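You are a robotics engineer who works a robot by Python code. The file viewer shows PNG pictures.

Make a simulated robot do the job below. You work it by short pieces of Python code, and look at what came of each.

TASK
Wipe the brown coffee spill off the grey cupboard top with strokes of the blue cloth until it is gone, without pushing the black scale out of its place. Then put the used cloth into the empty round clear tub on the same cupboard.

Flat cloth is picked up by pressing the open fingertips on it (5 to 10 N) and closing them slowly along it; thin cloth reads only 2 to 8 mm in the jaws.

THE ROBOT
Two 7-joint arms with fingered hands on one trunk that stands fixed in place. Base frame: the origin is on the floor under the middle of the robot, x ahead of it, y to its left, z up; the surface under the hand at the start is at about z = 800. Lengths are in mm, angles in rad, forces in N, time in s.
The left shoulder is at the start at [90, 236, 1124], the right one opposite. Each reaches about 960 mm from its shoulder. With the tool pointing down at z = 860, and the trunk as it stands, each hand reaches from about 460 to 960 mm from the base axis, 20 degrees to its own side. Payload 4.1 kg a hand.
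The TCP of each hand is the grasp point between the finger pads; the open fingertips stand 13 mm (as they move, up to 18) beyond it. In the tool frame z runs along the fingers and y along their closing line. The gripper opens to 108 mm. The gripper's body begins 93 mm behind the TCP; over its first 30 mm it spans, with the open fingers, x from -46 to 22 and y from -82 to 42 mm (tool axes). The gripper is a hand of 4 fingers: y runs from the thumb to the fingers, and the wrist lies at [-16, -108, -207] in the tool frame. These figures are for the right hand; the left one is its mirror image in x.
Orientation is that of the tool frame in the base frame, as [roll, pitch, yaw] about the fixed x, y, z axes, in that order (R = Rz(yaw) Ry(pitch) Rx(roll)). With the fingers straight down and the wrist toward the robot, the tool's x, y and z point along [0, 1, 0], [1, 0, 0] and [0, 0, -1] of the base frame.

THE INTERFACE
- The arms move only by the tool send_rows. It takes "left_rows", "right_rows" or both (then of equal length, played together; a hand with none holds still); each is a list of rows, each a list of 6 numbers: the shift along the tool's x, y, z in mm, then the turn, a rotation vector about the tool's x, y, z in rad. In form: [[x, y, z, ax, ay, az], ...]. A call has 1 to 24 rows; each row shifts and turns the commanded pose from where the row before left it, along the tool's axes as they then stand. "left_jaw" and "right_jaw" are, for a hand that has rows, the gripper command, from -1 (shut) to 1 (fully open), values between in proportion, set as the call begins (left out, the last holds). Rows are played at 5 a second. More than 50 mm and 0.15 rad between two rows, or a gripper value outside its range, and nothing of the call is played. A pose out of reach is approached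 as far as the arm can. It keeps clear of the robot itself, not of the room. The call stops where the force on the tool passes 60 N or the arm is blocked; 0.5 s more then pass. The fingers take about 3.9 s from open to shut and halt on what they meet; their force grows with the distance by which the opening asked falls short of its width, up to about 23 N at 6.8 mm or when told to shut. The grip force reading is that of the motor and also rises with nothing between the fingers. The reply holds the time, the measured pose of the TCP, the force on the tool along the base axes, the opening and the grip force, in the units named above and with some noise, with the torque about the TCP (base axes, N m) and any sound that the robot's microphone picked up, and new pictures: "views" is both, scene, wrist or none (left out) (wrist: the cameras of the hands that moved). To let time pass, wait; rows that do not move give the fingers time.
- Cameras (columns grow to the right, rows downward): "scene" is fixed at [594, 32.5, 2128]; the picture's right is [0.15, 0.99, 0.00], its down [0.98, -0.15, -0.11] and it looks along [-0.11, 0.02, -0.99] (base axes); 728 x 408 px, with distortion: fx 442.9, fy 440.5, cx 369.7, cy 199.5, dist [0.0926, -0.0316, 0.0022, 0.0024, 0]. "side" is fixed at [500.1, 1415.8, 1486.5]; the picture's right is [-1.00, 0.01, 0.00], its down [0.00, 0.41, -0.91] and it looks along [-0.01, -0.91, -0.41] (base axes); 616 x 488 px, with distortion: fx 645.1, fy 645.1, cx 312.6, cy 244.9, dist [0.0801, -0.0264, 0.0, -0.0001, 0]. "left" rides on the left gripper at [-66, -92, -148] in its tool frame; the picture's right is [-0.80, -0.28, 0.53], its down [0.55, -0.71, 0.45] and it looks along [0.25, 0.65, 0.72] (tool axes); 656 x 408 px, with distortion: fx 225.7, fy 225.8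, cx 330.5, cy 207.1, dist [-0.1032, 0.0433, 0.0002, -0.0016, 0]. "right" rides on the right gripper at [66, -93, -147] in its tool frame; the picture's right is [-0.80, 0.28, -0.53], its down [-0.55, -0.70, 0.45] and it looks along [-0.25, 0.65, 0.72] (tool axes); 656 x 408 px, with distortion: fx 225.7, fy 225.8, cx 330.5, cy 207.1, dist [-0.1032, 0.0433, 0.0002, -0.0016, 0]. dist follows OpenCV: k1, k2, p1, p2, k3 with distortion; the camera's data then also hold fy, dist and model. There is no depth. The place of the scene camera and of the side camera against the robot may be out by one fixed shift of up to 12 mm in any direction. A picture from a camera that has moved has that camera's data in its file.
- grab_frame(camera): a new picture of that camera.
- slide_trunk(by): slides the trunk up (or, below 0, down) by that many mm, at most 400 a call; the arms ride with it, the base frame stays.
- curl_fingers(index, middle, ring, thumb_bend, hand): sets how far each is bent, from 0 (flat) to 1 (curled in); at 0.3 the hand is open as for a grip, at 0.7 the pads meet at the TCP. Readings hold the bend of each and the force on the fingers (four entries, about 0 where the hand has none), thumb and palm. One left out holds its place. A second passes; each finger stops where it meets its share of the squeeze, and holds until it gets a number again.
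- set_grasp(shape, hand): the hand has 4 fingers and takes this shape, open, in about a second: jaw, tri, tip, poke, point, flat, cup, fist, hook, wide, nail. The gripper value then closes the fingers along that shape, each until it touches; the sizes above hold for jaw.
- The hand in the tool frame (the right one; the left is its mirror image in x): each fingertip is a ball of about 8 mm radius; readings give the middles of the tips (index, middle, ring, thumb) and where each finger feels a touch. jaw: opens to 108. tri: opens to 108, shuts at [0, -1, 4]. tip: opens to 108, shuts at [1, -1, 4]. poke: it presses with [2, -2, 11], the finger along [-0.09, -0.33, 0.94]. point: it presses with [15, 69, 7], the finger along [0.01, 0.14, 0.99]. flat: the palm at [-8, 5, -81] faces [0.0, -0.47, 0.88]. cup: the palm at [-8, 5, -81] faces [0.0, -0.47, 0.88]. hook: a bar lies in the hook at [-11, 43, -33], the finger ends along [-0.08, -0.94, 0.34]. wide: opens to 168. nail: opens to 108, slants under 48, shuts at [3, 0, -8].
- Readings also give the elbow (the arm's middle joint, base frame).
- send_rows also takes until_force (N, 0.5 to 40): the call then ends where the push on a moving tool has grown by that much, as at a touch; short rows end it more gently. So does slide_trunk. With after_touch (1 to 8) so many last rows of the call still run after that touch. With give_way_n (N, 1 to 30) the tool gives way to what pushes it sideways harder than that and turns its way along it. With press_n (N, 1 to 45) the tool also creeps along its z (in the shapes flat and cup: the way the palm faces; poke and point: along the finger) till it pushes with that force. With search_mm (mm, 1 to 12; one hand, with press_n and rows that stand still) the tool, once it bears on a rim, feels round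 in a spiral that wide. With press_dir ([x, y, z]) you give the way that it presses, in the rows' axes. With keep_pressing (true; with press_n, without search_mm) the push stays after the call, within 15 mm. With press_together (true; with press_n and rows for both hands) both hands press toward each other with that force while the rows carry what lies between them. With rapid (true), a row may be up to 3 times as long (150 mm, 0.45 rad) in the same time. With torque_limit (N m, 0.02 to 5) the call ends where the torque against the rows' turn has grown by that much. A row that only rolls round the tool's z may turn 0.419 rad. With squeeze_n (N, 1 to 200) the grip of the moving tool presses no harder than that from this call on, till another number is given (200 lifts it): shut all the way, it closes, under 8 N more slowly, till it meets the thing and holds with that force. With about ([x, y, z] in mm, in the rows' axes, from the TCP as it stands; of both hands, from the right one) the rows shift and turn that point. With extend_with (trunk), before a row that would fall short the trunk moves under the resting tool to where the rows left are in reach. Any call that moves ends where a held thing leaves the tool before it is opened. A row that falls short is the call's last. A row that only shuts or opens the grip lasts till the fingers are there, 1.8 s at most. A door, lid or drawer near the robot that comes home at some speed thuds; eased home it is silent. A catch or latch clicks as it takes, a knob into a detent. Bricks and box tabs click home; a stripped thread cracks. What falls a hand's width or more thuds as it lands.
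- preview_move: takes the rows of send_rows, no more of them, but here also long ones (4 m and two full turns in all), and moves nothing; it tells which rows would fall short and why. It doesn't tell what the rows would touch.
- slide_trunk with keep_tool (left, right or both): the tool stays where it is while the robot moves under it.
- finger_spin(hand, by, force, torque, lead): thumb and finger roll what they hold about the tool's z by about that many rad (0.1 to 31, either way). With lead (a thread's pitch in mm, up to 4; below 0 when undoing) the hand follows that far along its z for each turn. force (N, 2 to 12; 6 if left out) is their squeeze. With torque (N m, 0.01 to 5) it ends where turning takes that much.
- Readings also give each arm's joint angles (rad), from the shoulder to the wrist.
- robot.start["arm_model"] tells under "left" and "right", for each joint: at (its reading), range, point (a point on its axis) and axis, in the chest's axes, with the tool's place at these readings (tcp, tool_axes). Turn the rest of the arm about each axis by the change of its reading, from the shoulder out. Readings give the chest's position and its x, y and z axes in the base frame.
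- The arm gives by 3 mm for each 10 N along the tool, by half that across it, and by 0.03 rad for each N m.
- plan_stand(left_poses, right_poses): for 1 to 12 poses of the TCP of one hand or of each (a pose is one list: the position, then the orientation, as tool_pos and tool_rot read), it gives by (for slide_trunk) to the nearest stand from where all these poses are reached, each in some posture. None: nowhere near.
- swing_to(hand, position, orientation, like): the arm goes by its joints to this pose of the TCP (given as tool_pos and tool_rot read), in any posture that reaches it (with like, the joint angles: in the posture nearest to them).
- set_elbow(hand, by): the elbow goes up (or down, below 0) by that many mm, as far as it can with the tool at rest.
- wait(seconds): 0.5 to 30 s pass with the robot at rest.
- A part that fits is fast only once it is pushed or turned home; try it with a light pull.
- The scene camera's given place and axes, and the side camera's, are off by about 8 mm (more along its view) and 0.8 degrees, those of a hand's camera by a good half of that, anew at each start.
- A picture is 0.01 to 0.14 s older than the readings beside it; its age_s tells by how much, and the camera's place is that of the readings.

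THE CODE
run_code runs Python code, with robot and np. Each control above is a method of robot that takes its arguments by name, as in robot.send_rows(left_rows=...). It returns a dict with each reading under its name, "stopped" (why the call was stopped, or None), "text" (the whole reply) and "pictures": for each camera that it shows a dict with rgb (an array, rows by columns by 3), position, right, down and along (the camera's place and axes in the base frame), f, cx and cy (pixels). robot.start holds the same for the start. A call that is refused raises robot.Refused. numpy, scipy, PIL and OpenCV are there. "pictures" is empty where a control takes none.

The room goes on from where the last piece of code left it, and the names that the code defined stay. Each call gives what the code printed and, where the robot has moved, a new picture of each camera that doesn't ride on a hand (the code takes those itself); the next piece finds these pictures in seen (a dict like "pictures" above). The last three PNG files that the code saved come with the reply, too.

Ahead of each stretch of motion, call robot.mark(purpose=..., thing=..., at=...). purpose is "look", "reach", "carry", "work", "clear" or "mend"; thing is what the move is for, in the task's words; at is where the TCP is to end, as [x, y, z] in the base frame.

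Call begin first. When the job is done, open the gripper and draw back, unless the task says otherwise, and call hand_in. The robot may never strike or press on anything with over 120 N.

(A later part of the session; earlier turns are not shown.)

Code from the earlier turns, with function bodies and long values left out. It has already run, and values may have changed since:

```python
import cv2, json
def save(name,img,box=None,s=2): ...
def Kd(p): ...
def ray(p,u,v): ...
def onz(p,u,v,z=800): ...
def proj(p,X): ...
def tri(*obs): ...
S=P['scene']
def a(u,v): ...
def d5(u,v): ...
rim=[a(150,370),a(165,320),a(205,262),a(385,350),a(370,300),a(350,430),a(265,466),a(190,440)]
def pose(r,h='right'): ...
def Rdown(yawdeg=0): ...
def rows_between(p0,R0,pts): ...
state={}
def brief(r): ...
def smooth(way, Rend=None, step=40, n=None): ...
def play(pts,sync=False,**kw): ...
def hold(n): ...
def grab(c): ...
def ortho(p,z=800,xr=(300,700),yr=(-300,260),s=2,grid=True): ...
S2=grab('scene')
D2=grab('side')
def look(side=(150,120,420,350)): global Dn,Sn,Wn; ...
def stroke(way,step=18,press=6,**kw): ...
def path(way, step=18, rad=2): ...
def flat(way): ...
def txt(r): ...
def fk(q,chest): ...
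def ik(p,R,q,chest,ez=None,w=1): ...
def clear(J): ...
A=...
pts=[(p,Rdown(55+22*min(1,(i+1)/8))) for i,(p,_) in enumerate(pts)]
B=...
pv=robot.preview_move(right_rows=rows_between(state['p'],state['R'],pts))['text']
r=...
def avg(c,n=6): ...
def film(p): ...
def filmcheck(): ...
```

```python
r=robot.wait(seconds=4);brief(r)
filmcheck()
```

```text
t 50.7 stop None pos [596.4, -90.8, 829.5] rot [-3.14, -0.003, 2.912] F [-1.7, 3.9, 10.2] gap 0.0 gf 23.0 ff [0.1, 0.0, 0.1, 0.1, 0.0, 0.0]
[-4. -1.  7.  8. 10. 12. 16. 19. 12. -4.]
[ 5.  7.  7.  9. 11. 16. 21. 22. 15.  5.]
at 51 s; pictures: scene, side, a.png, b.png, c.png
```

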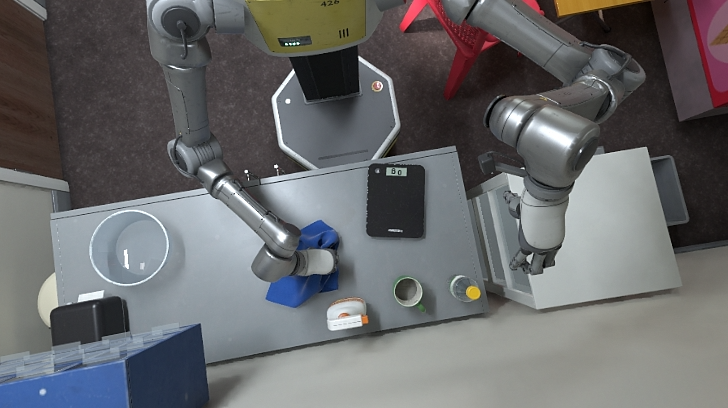

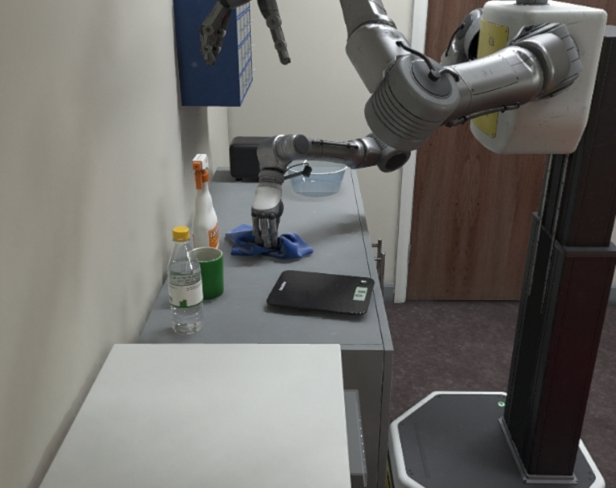

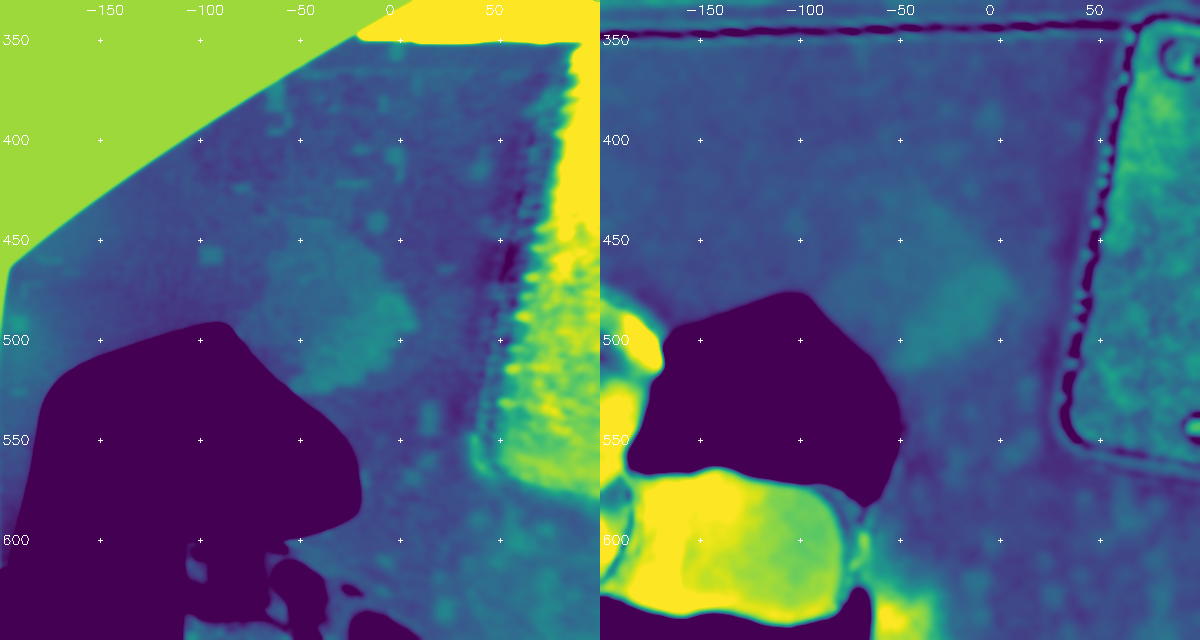

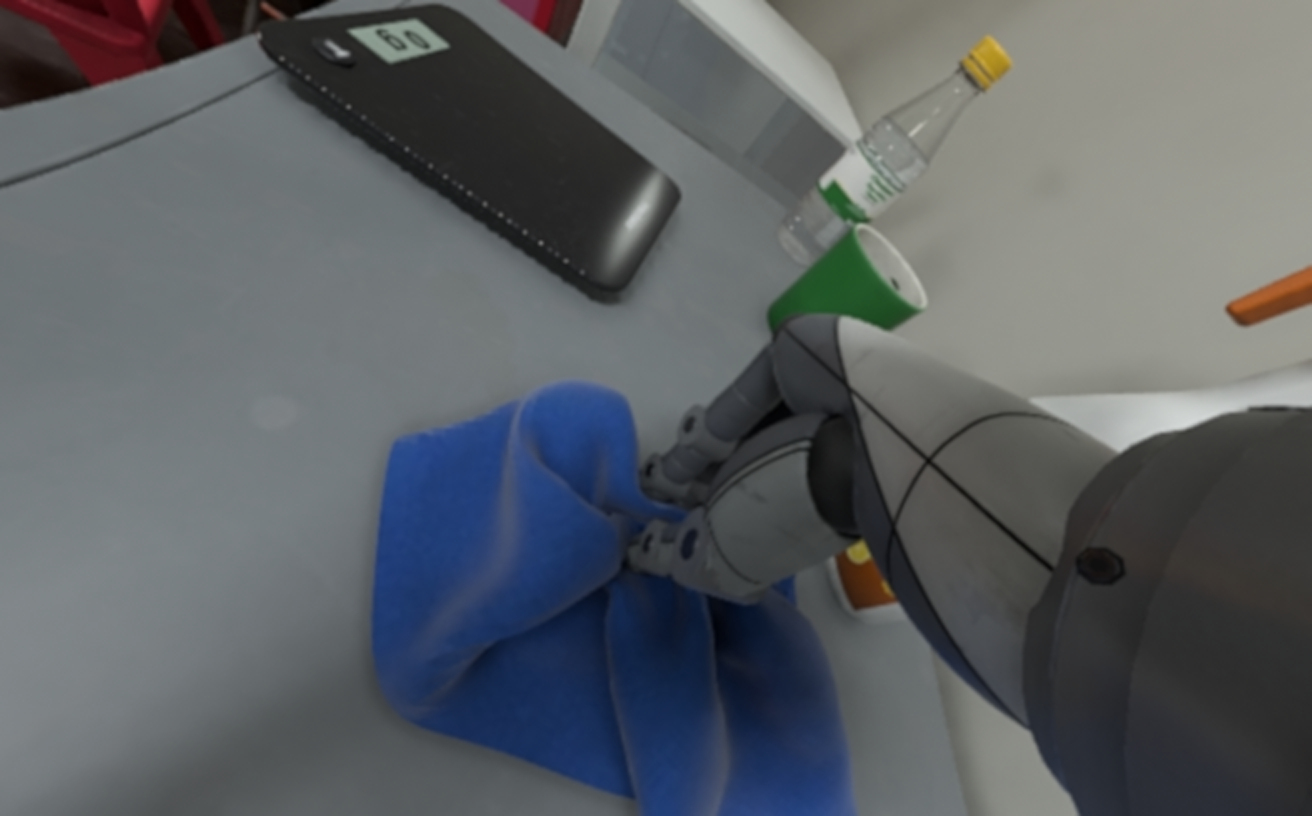

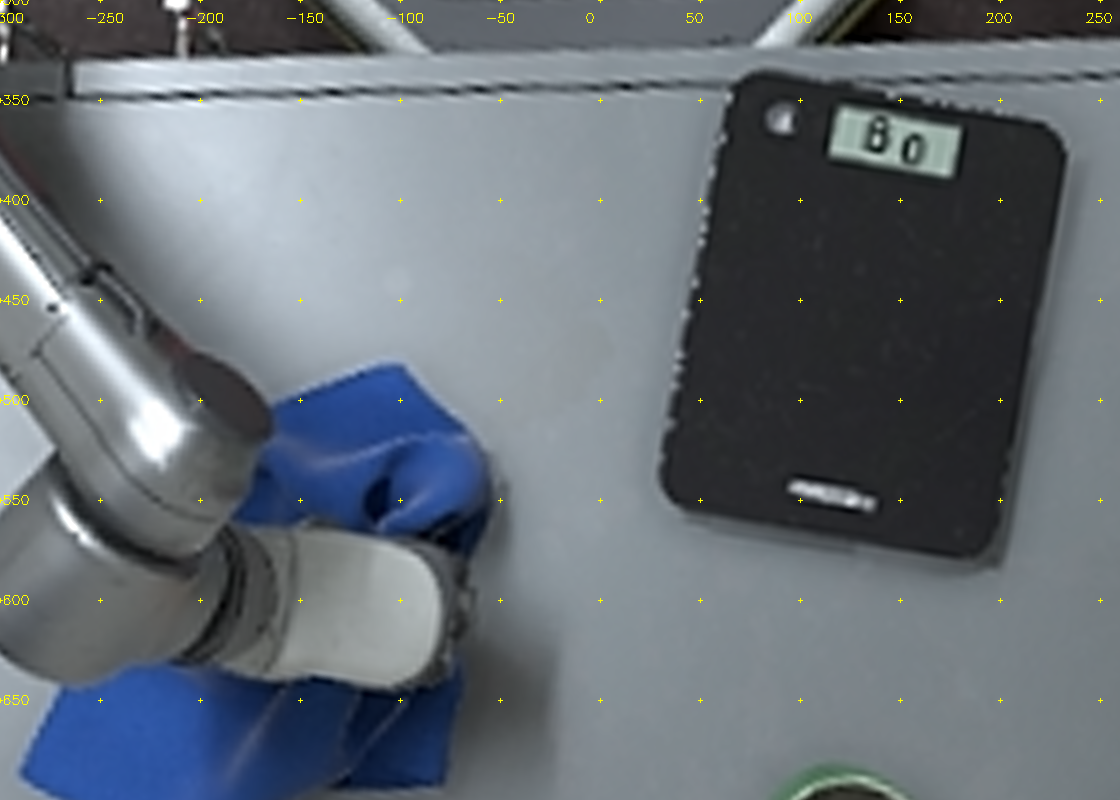

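```python
state['p']=pose(r)[0]-[0,0,2]
for yaw in (30,10,-10):
    pts=smooth([[590,-110,1060],[520,-300,1180],[492,-612,1150]],Rdown(yaw),step=48)
    print(yaw,len(pts),robot.preview_move(right_rows=rows_between(state['p'],state['R'],pts))['text'])
print(np.array([p for p,_ in pts]).round())
```

```text
30 22 every row is in reach
right fingertips at the last pose, as now bent (base frame): [[492.0, -606.0, 1144.0], [501.0, -619.0, 1143.0], [507.0, -638.0, 1149.0], [480.0, -623.0, 1144.0]]
10 22 every row is in reach
right fingertips at the last pose, as now bent (base frame): [[495.0, -606.0, 1144.0], [499.0, -622.0, 1143.0], [499.0, -642.0, 1149.0], [478.0, -618.0, 1144.0]]
-10 22 every row is in reach
right fingertips at the last pose, as now bent (base frame): [[498.0, -608.0, 1144.0], [497.0, -623.0, 1143.0], [489.0, -642.0, 1149.0], [478.0, -613.0, 1144.0]]
[[ 596.  -91.  832.]
 [ 596.  -92.  844.]
 [ 595.  -95.  863.]
 [ 593. -100.  888.]
 [ 590. -109.  918.]
 [ 586. -121.  951.]
 [ 580. -140.  986.]
 [ 573. -164. 1020.]
 [ 564. -195. 1053.]
 [ 555. -232. 1081.]
 [ 545. -272. 1104.]
 [ 536. -315. 1123.]
 [ 527. -359. 1136.]
 [ 519. -403. 1145.]
 [ 512. -445. 1151.]
 [ 506. -485. 1154.]
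 [ 502. -520. 1155.]
 [ 498. -551. 1154.]
 [ 495. -577. 1153.]
 [ 494. -596. 1151.]
 [ 492. -608. 1150.]
 [ 492. -612. 1150.]]
at 51 s; pictures: scene, side
```

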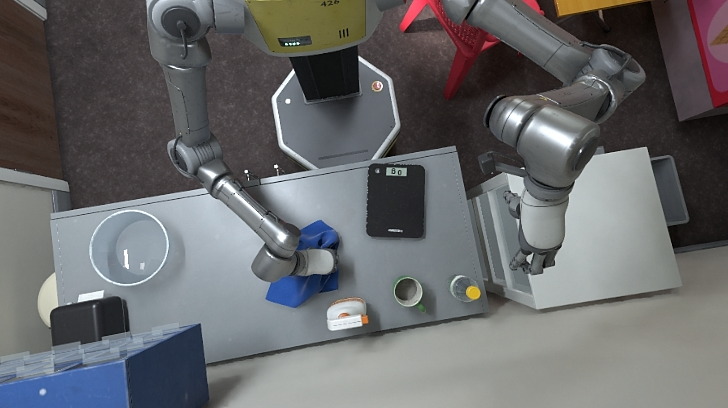

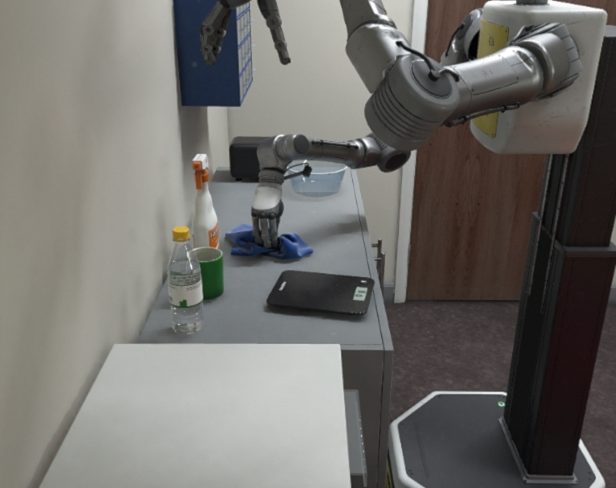

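```python
pts=smooth([[590,-110,1060],[520,-300,1170],[492,-612,1135]],Rdown(10),step=48)
robot.mark(purpose='carry',thing='used blue cloth to the round clear tub',at=[492,-612,1135])
r=play(pts);txt(r)
Wn=grab('right');Sn=grab('scene');Dn=grab('side')
save('a.png',Wn['rgb']);save('b.png',Dn['rgb'],(210,20,430,230),5);save('c.png',Sn['rgb'],(30,130,450,350),3)
```

```text
t 55.6 stop None pos [494.1, -616.5, 1133.6] rot [-3.14, -0.001, 1.747] F [0.2, -0.4, -0.3] gap 0.0 gf 23.0 ff [0.0, 0.1, 0.0, 0.1, 0.0, 0.0]
time_s: 55.6
right_tool_pos: [494.1, -616.5, 1133.6]
right_tool_rot: [-3.14, -0.001, 1.747]
right_ft_force: [0.2, -0.4, -0.3]
right_wrist_torque: [0.02, -0.03, 0.05]
right_finger_gap: 0.0
right_finger_force: 23.0
right_shape: jaw
right_bend: [0.69, 0.7, 0.72, 0.7]
right_finger forces: [0.0, 0.1, 0.0, 0.1, 0.0, 0.0]
right_fingertips: [[10.1, 3.7, 4.6], [-14.5, 3.6, 5.7], [-27.8, 0.1, 0.2], [-0.2, -13.7, 5.1]]
right_joint angles: [0.079, 1.051, 0.557, 1.915, 1.23, -1.641, -0.072]
right_elbow: [121.7, -579.0, 1138.4]
right joints allow a turn about the tool's z of: [2.793, -2.967]
trunk travel left (down, up): [-818.0, 122.0]
chest position: [4.1, -1.6, 1310.9]
chest axes: [[1.0, 0.0, -0.0033], [0.0, 1.0, 0.001], [0.0033, -0.001, 1.0]]
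at 56 s; pictures: scene, side, a.png, b.png, c.png
```

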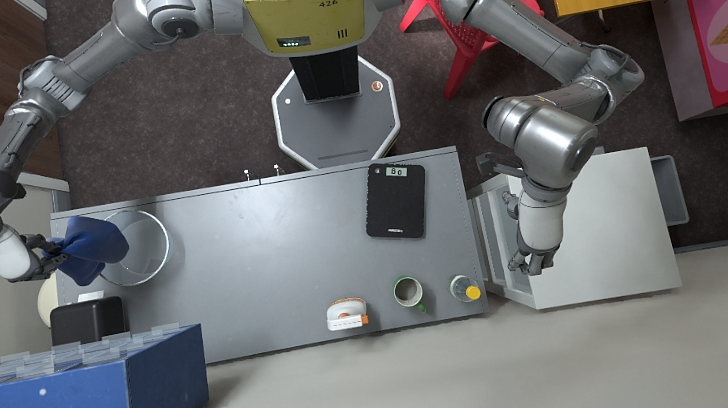

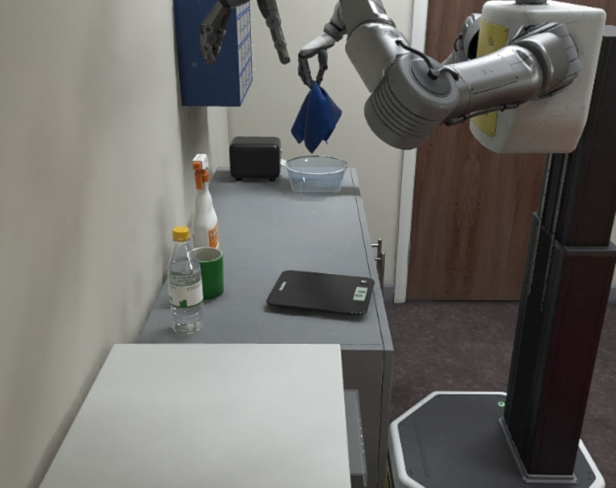

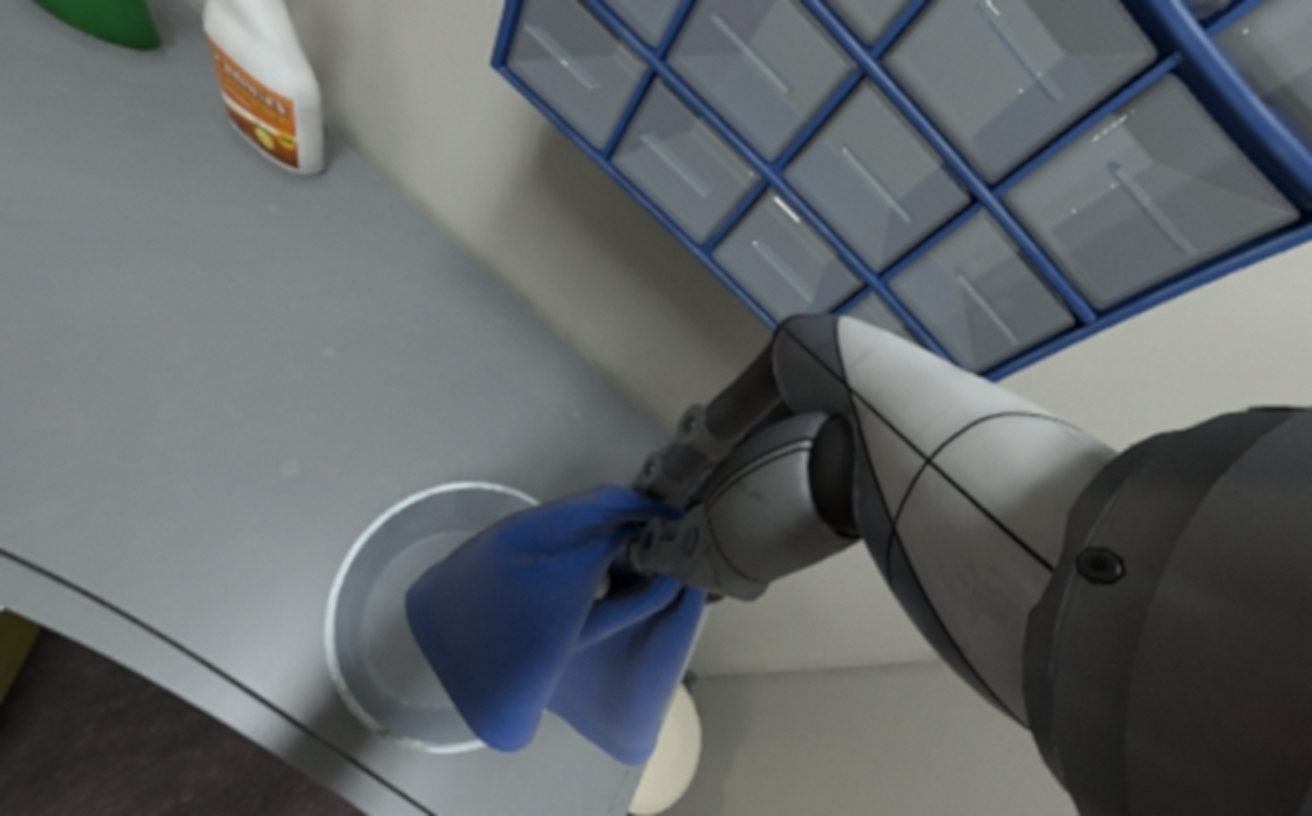

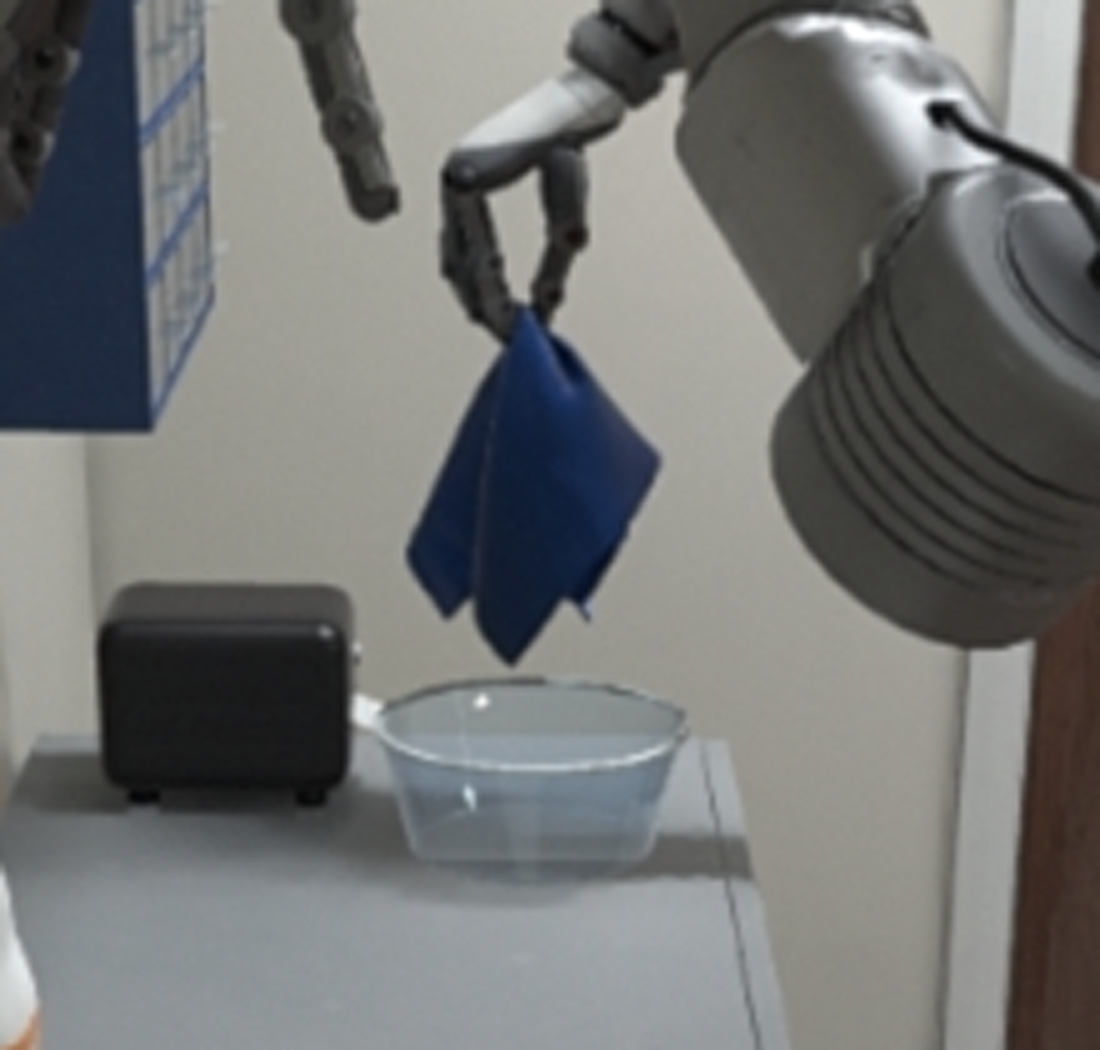

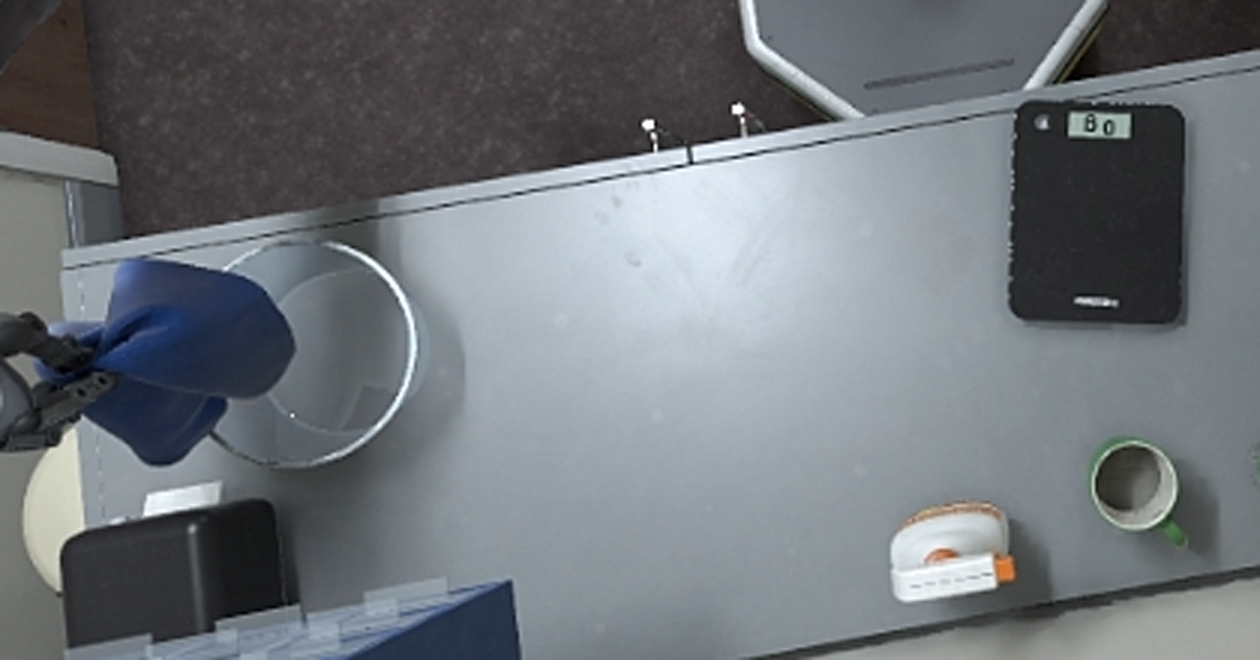

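```python
rimw=[(535,503),(500,488),(460,485),(410,500),(365,540),(337,590),(329,635),(340,690),(375,730),(430,749),(480,746)]
def circ(p,uvs,z):
    Q_=np.array([onz(p,*uv,z) for uv in uvs]);A_=np.c_[2*Q_[:,:2],np.ones(len(Q_))];s=np.linalg.lstsq(A_,(Q_[:,:2]**2).sum(1),rcond=None)[0]
    return s[:2],np.sqrt(s[2]+s[0]**2+s[1]**2)
for z in (865,875,885,895): print(z,circ(Wn,[(u/2,v/2) for u,v in rimw],z),circ(S,rim,z))
def c3(u,v): return (30+(u+.5)/3-.5,130+(v+.5)/3-.5)
def b5(u,v): return (210+(u+.5)/5-.5,20+(v+.5)/5-.5)
print('near lobe',tri((Wn,255,374),(Sn,*c3(122,262)),(Dn,*b5(660,460))))
print('far lobe',tri((Sn,*c3(155,464)),(Dn,*b5(408,550))))
print('+y corner',tri((Wn,204,300),(Sn,*c3(294,345)),(Dn,*b5(512,665))))
print('-y lobe',tri((Wn,319,381),(Sn,*c3(38,360))))
print('pinch',tri((Sn,*c3(100,362)),(Dn,*b5(524,308))))
s=avg('scene')
save('a.png',film(s),s=1);save('b.png',ortho(Wn,z=882,xr=(330,700),yr=(-800,-400)),s=1)
```

```text
865 (array([ 481.59, -609.76]), np.float64(103.41990941653464)) (array([ 483.51, -625.85]), np.float64(103.13039075310067))
875 (array([ 479.41, -608.79]), np.float64(100.92846375484724)) (array([ 484.38, -620.64]), np.float64(102.31383975743582))
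885 (array([ 477.22, -607.82]), np.float64(98.43701809316231)) (array([ 485.26, -615.42]), np.float64(101.49728876176225))
895 (array([ 475.04, -606.85]), np.float64(95.94557243147423)) (array([ 486.13, -610.21]), np.float64(100.68073776609276))
near lobe (array([ 400.45, -659.27, 1023.62]), [np.float64(10.3), np.float64(12.0), np.float64(7.8)])
far lobe (array([ 561.74, -705.75,  949.68]), [np.float64(3.9), np.float64(3.9)])
+y corner (array([ 471.85, -582.47,  912.22]), [np.float64(31.3), np.float64(21.8), np.float64(18.2)])
-y lobe (array([ 454.25, -788.28,  928.82]), [np.float64(17.7), np.float64(17.7)])
pinch (array([ 485.6 , -632.19, 1119.98]), [np.float64(4.2), np.float64(4.2)])
[ 7. 10. 10. 11. 14. 19. 20. 22. 16.  6.]
at 57 s; pictures: a.png, b.png
```

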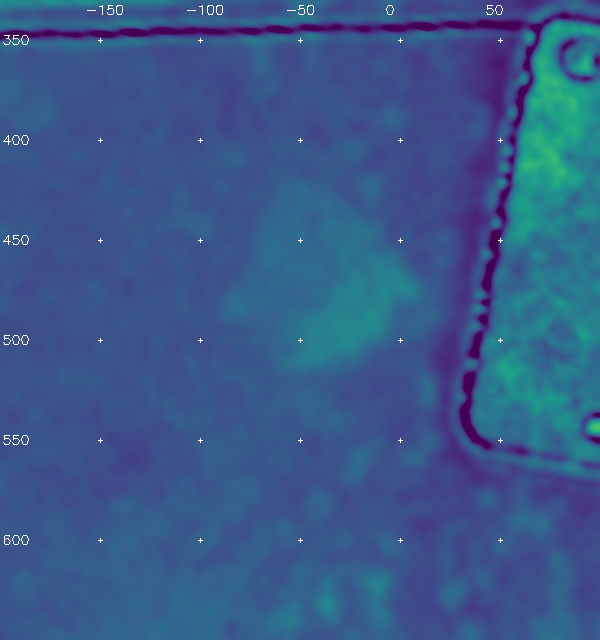

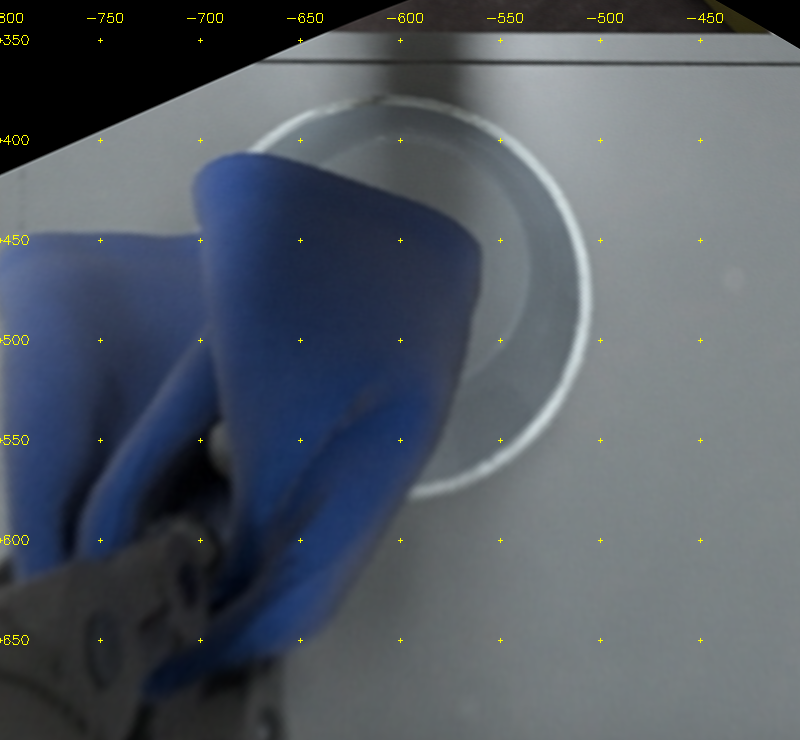

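```python
r=robot.wait(seconds=6);brief(r)
s=avg('scene')
save('a.png',film(s),s=1);save('b.png',ortho(s).clip(0,255).astype('u1'),s=1)
```

```text
t 62.6 stop None pos [493.6, -616.5, 1134.0] rot [-3.14, -0.001, 1.747] F [0.0, 0.5, -0.9] gap 0.0 gf 23.3 ff [0.0, 0.0, 0.0, 0.0, 0.1, 0.0]
[ 6. 10.  9. 12. 13. 18. 22. 23. 16.  7.]
at 63 s; pictures: scene, side, a.png, b.png
```

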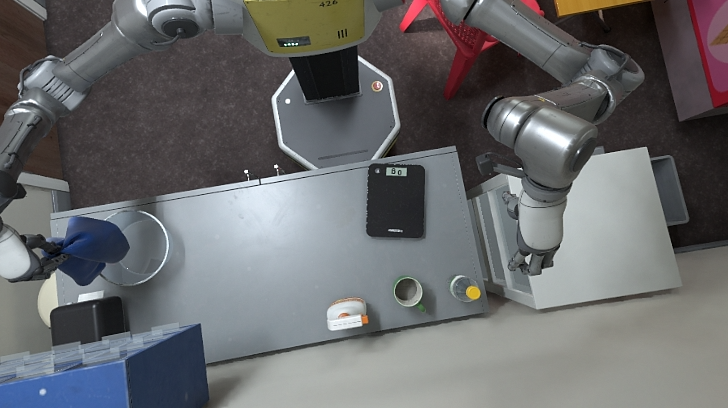

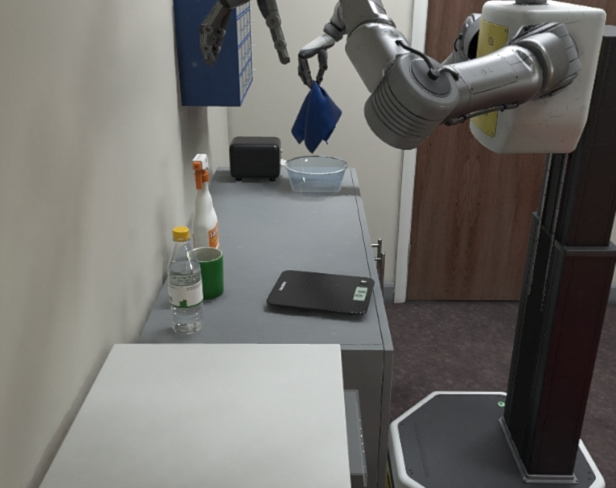

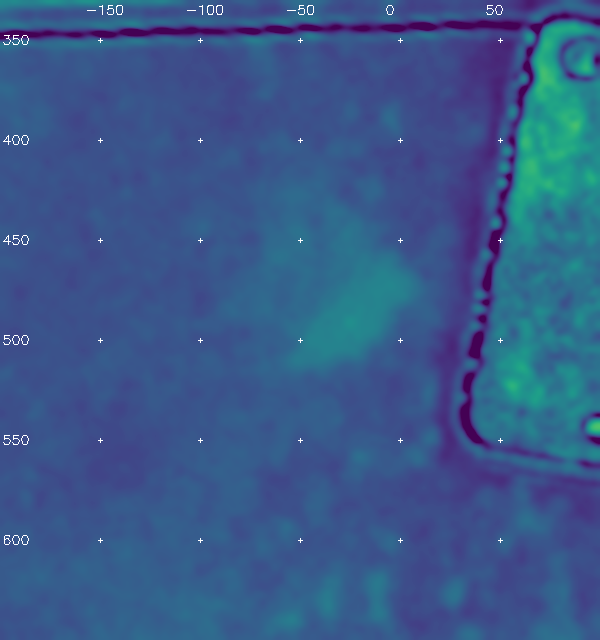

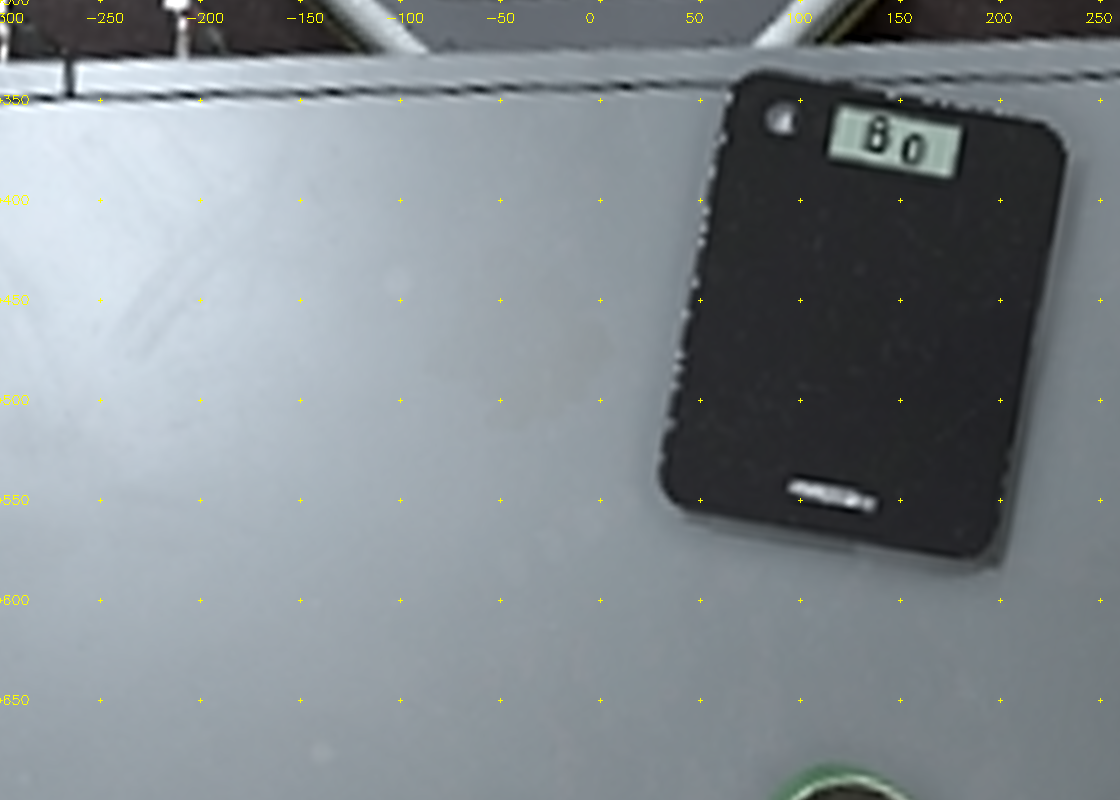

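```python
r=robot.wait(seconds=20);brief(r)
s=avg('scene',8)
f0=film(S2|{'rgb':S2['rgb'].astype('f4')})
save('a.png',np.hstack([f0,film(s)]),s=1);save('b.png',ortho(s).clip(0,255).astype('u1'),s=1)
```

```text
t 82.6 stop None pos [493.6, -616.5, 1134.0] rot [-3.14, -0.001, 1.747] F [0.5, -0.1, -1.1] gap 0.0 gf 23.4 ff [0.1, 0.0, 0.0, 0.0, 0.0, 0.0]
[   1.   56.  737. 1182. 1325. 1344. 1213.  774.   35.    2.]
[2. 4. 3. 3. 2. 2. 3. 3. 1. 3.]
at 83 s; pictures: scene, side, a.png, b.png
```

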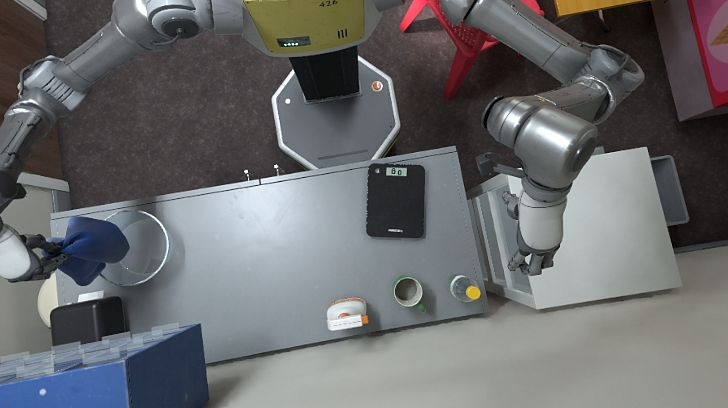

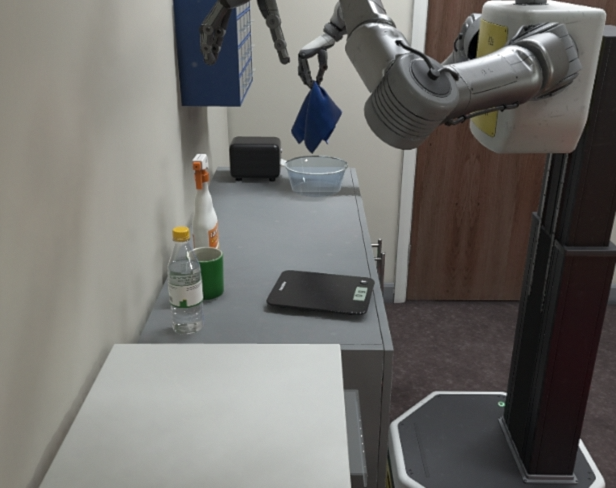

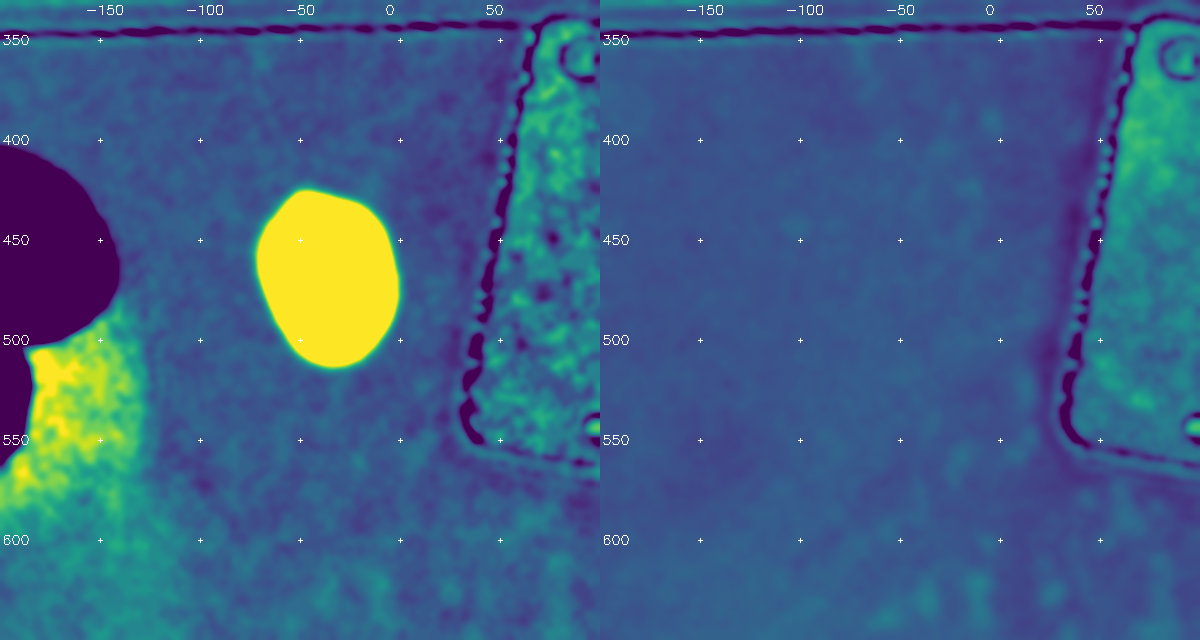

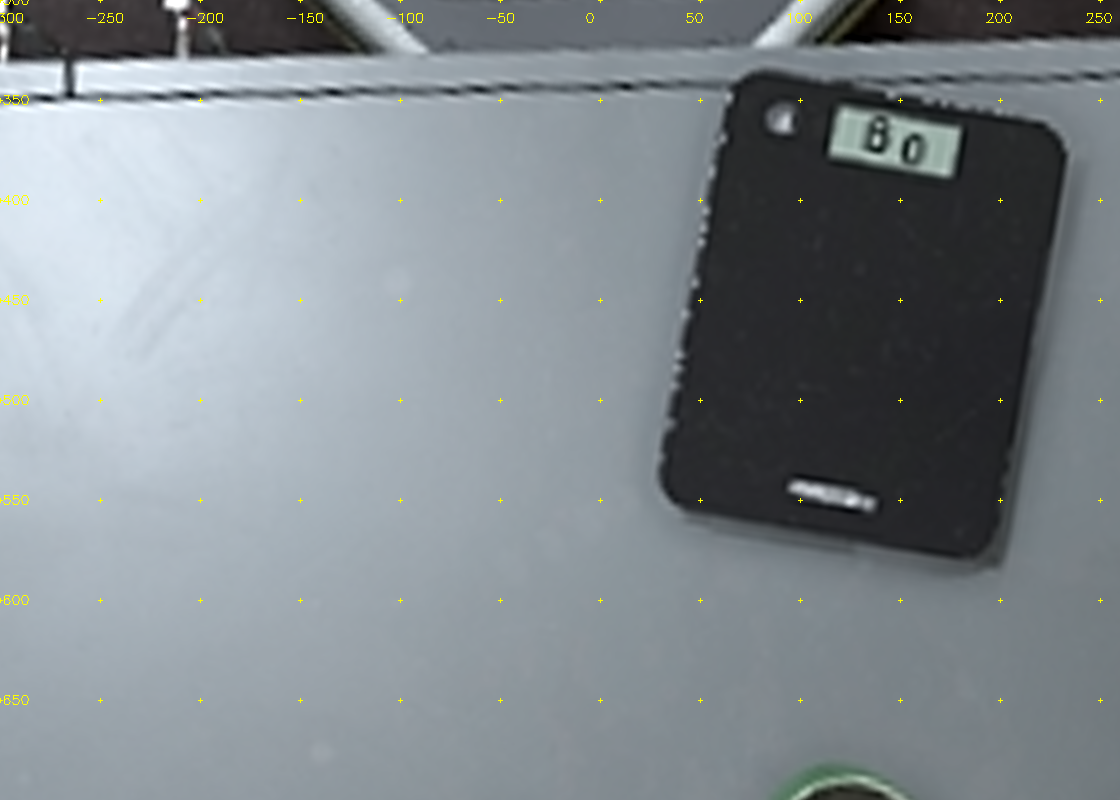

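```python
Wn=grab('right');Sn=grab('scene');Dn=grab('side')
Tn,Rn=pose(r);T2=np.array([496.6,-198.8,1028.4]);R2=Rdown(55)
def blue(p):
    im=p['rgb'].astype(float);m=(im[...,2]>1.35*im[...,0]+4)
    return cv2.morphologyEx(m.astype('u1'),cv2.MORPH_CLOSE,np.ones((3,3)))
g=np.mgrid[-160:161:4,-160:161:4,-240:-60:4].reshape(3,-1).T.astype(float)
ok=np.ones(len(g),bool)
offS=np.array([-8,-3,0]);offD=np.array([0,0,-18])
print(proj(Dn,Tn+offD),b5(524,322),proj(Sn,Tn+offS),c3(100,362))
for p,T,R,off in ((Wn,Tn,Rn,0),(Sn,Tn,Rn,offS),(Dn,Tn,Rn,offD),(S2,T2,R2,offS),(D2,T2,R2,offD)):
    X=(R*Rn.inv()).apply(g)+T+off
    uv=np.round(proj(p,X)).astype(int);m=cv2.dilate(blue(p),np.ones((3,3)))
    ok&=m[uv[:,1].clip(0,m.shape[0]-1),uv[:,0].clip(0,m.shape[1]-1)]>0
H=g[ok]
for z in range(-230,-70,20):
    h=H[(H[:,2]>=z)&(H[:,2]<z+20)]
    if len(h): print(z,h[:,:2].min(0),h[:,:2].max(0),cv2.minEnclosingCircle(h[:,:2].astype('f4')))
print(cv2.minEnclosingCircle(H[:,:2].astype('f4')))
```

```text
[[310.49  83.6 ]] (314.4, 84.0) [[ 64.36 247.51]] (63.0, 250.33333333333331)
-230 [-16. -88.] [20. 20.] ((4.0, -34.0), 55.31736755371094)
-210 [-28. -92.] [48. 32.] ((2.0, -30.0), 63.561092376708984)
-190 [ -56. -108.] [60. 40.] ((-21.42112159729004, -34.26597213745117), 81.43968200683594)
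-170 [ -72. -104.] [64. 44.] ((-14.0, -35.0), 80.77757263183594)
-150 [-76. -92.] [60. 48.] ((-9.237410545349121, -25.151079177856445), 79.35636901855469)
-130 [-76. -96.] [56. 48.] ((-15.860465049743652, -21.488372802734375), 78.32442474365234)
-110 [-80. -96.] [48. 48.] ((-26.581005096435547, -21.6201114654541), 75.58076477050781)
-90 [-76. -88.] [40. 48.] ((-26.82506561279297, -17.180156707763672), 71.41178894042969)
((-18.53333282470703, -30.0), 86.53189086914062)
at 83 s; pictures: none, as the robot has not moved
```

```python
state['p']=pose(r)[0]
robot.mark(purpose='carry',thing='used blue cloth into the round clear tub',at=[482,-598,865])
pts=smooth([[487,-578,1125],[486,-578,1090],[486,-581,975]],step=22)
r=play(pts)
def look2():
    global Wn,Sn,Dn
    Wn=grab('right');Sn=grab('scene');Dn=grab('side')
    save('a.png',Wn['rgb']);save('b.png',Dn['rgb'],(220,70,420,230),5);save('c.png',Sn['rgb'],(20,160,240,330),5)
look2()
```

```text
t 85.5 stop None pos [486.3, -581.4, 973.2] rot [-3.14, 0.001, 1.747] F [-0.5, -0.6, -0.5] gap 0.0 gf 22.9 ff [0.1, 0.0, 0.0, 0.0, 0.0, 0.0]
at 86 s; pictures: scene, side, a.png, b.png, c.png
```

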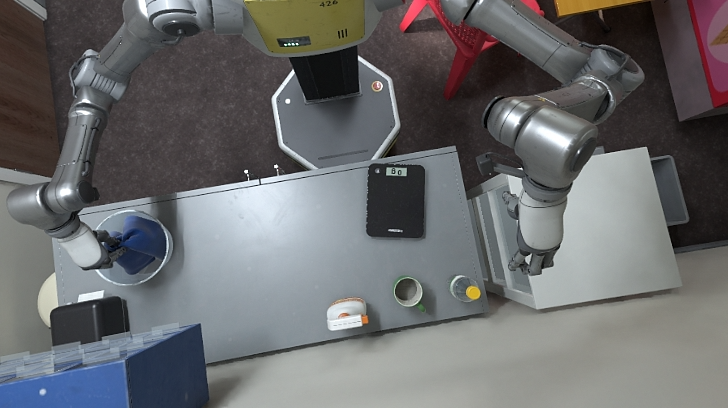

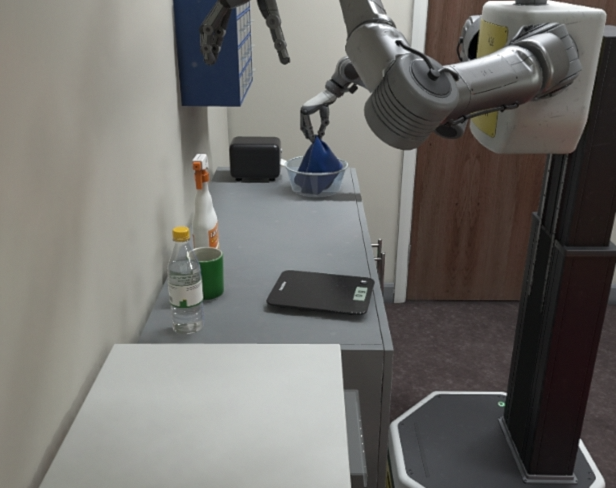

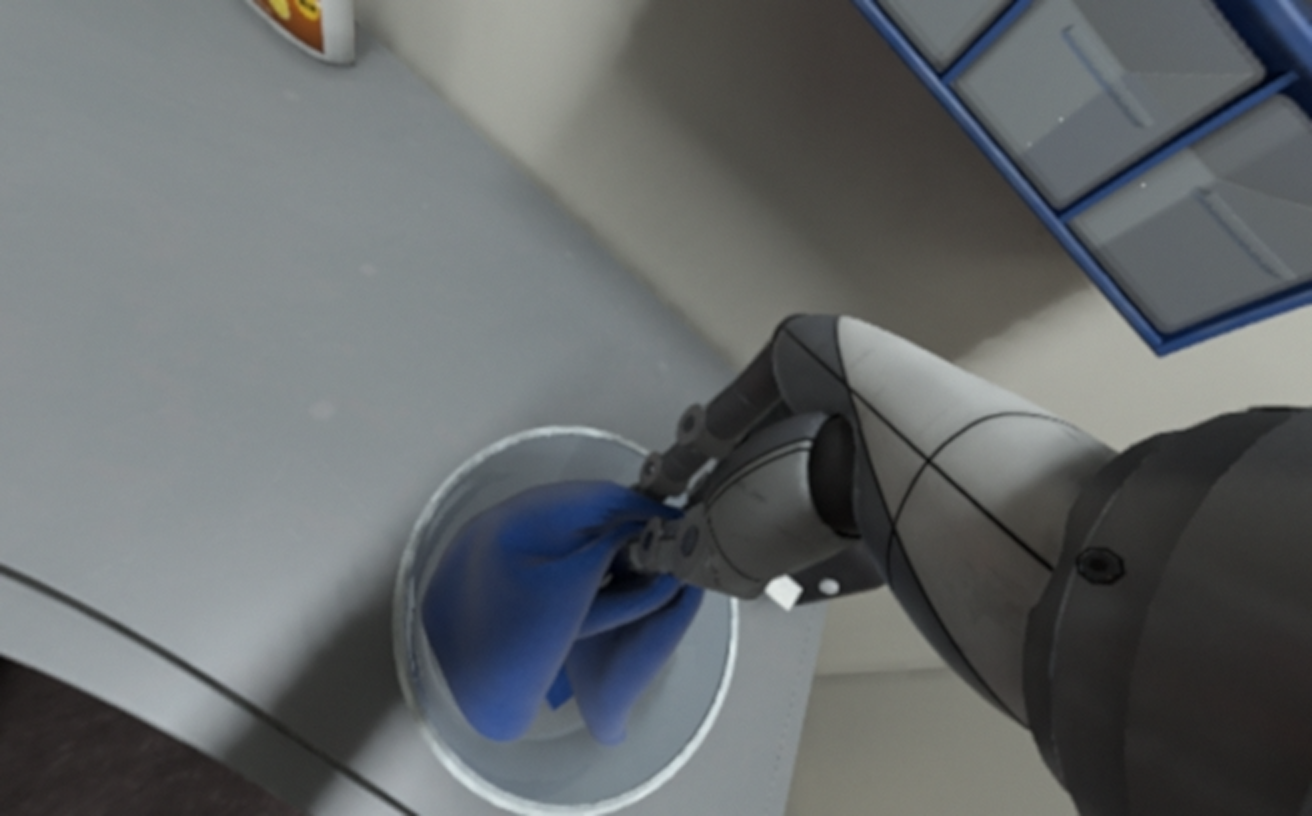

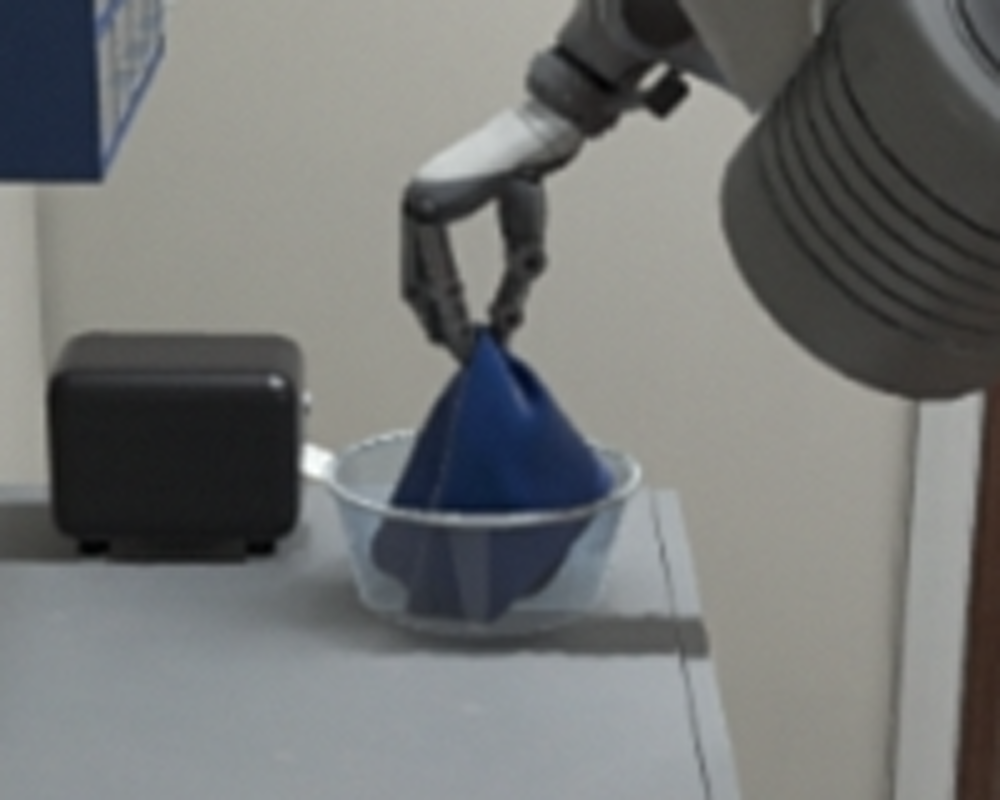

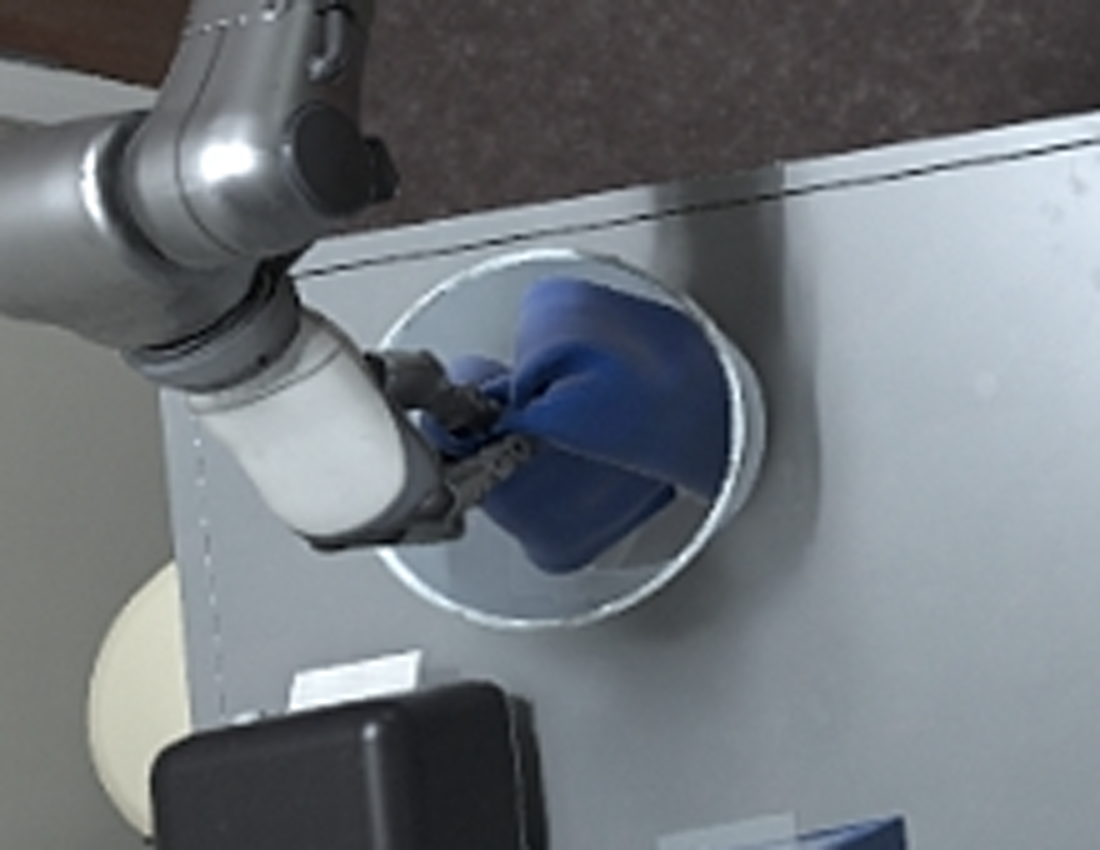

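```python
robot.mark(purpose='carry',thing='used blue cloth into the round clear tub',at=[482,-604,862])
pts=smooth([[486,-604,935],[482,-604,862]],step=14)
r=play(pts,until_force=5);print(r['right_elbow'])
look2()
```

```text
t 91.8 stop None pos [481.4, -604.3, 861.6] rot [-3.14, 0.001, 1.747] F [0.6, 0.0, 1.0] gap 0.0 gf 22.9 ff [0.0, 0.0, 0.0, 0.0, 0.0, 0.0]
[64.5, -497.1, 1029.3]
at 92 s; pictures: scene, side, a.png, b.png, c.png
```

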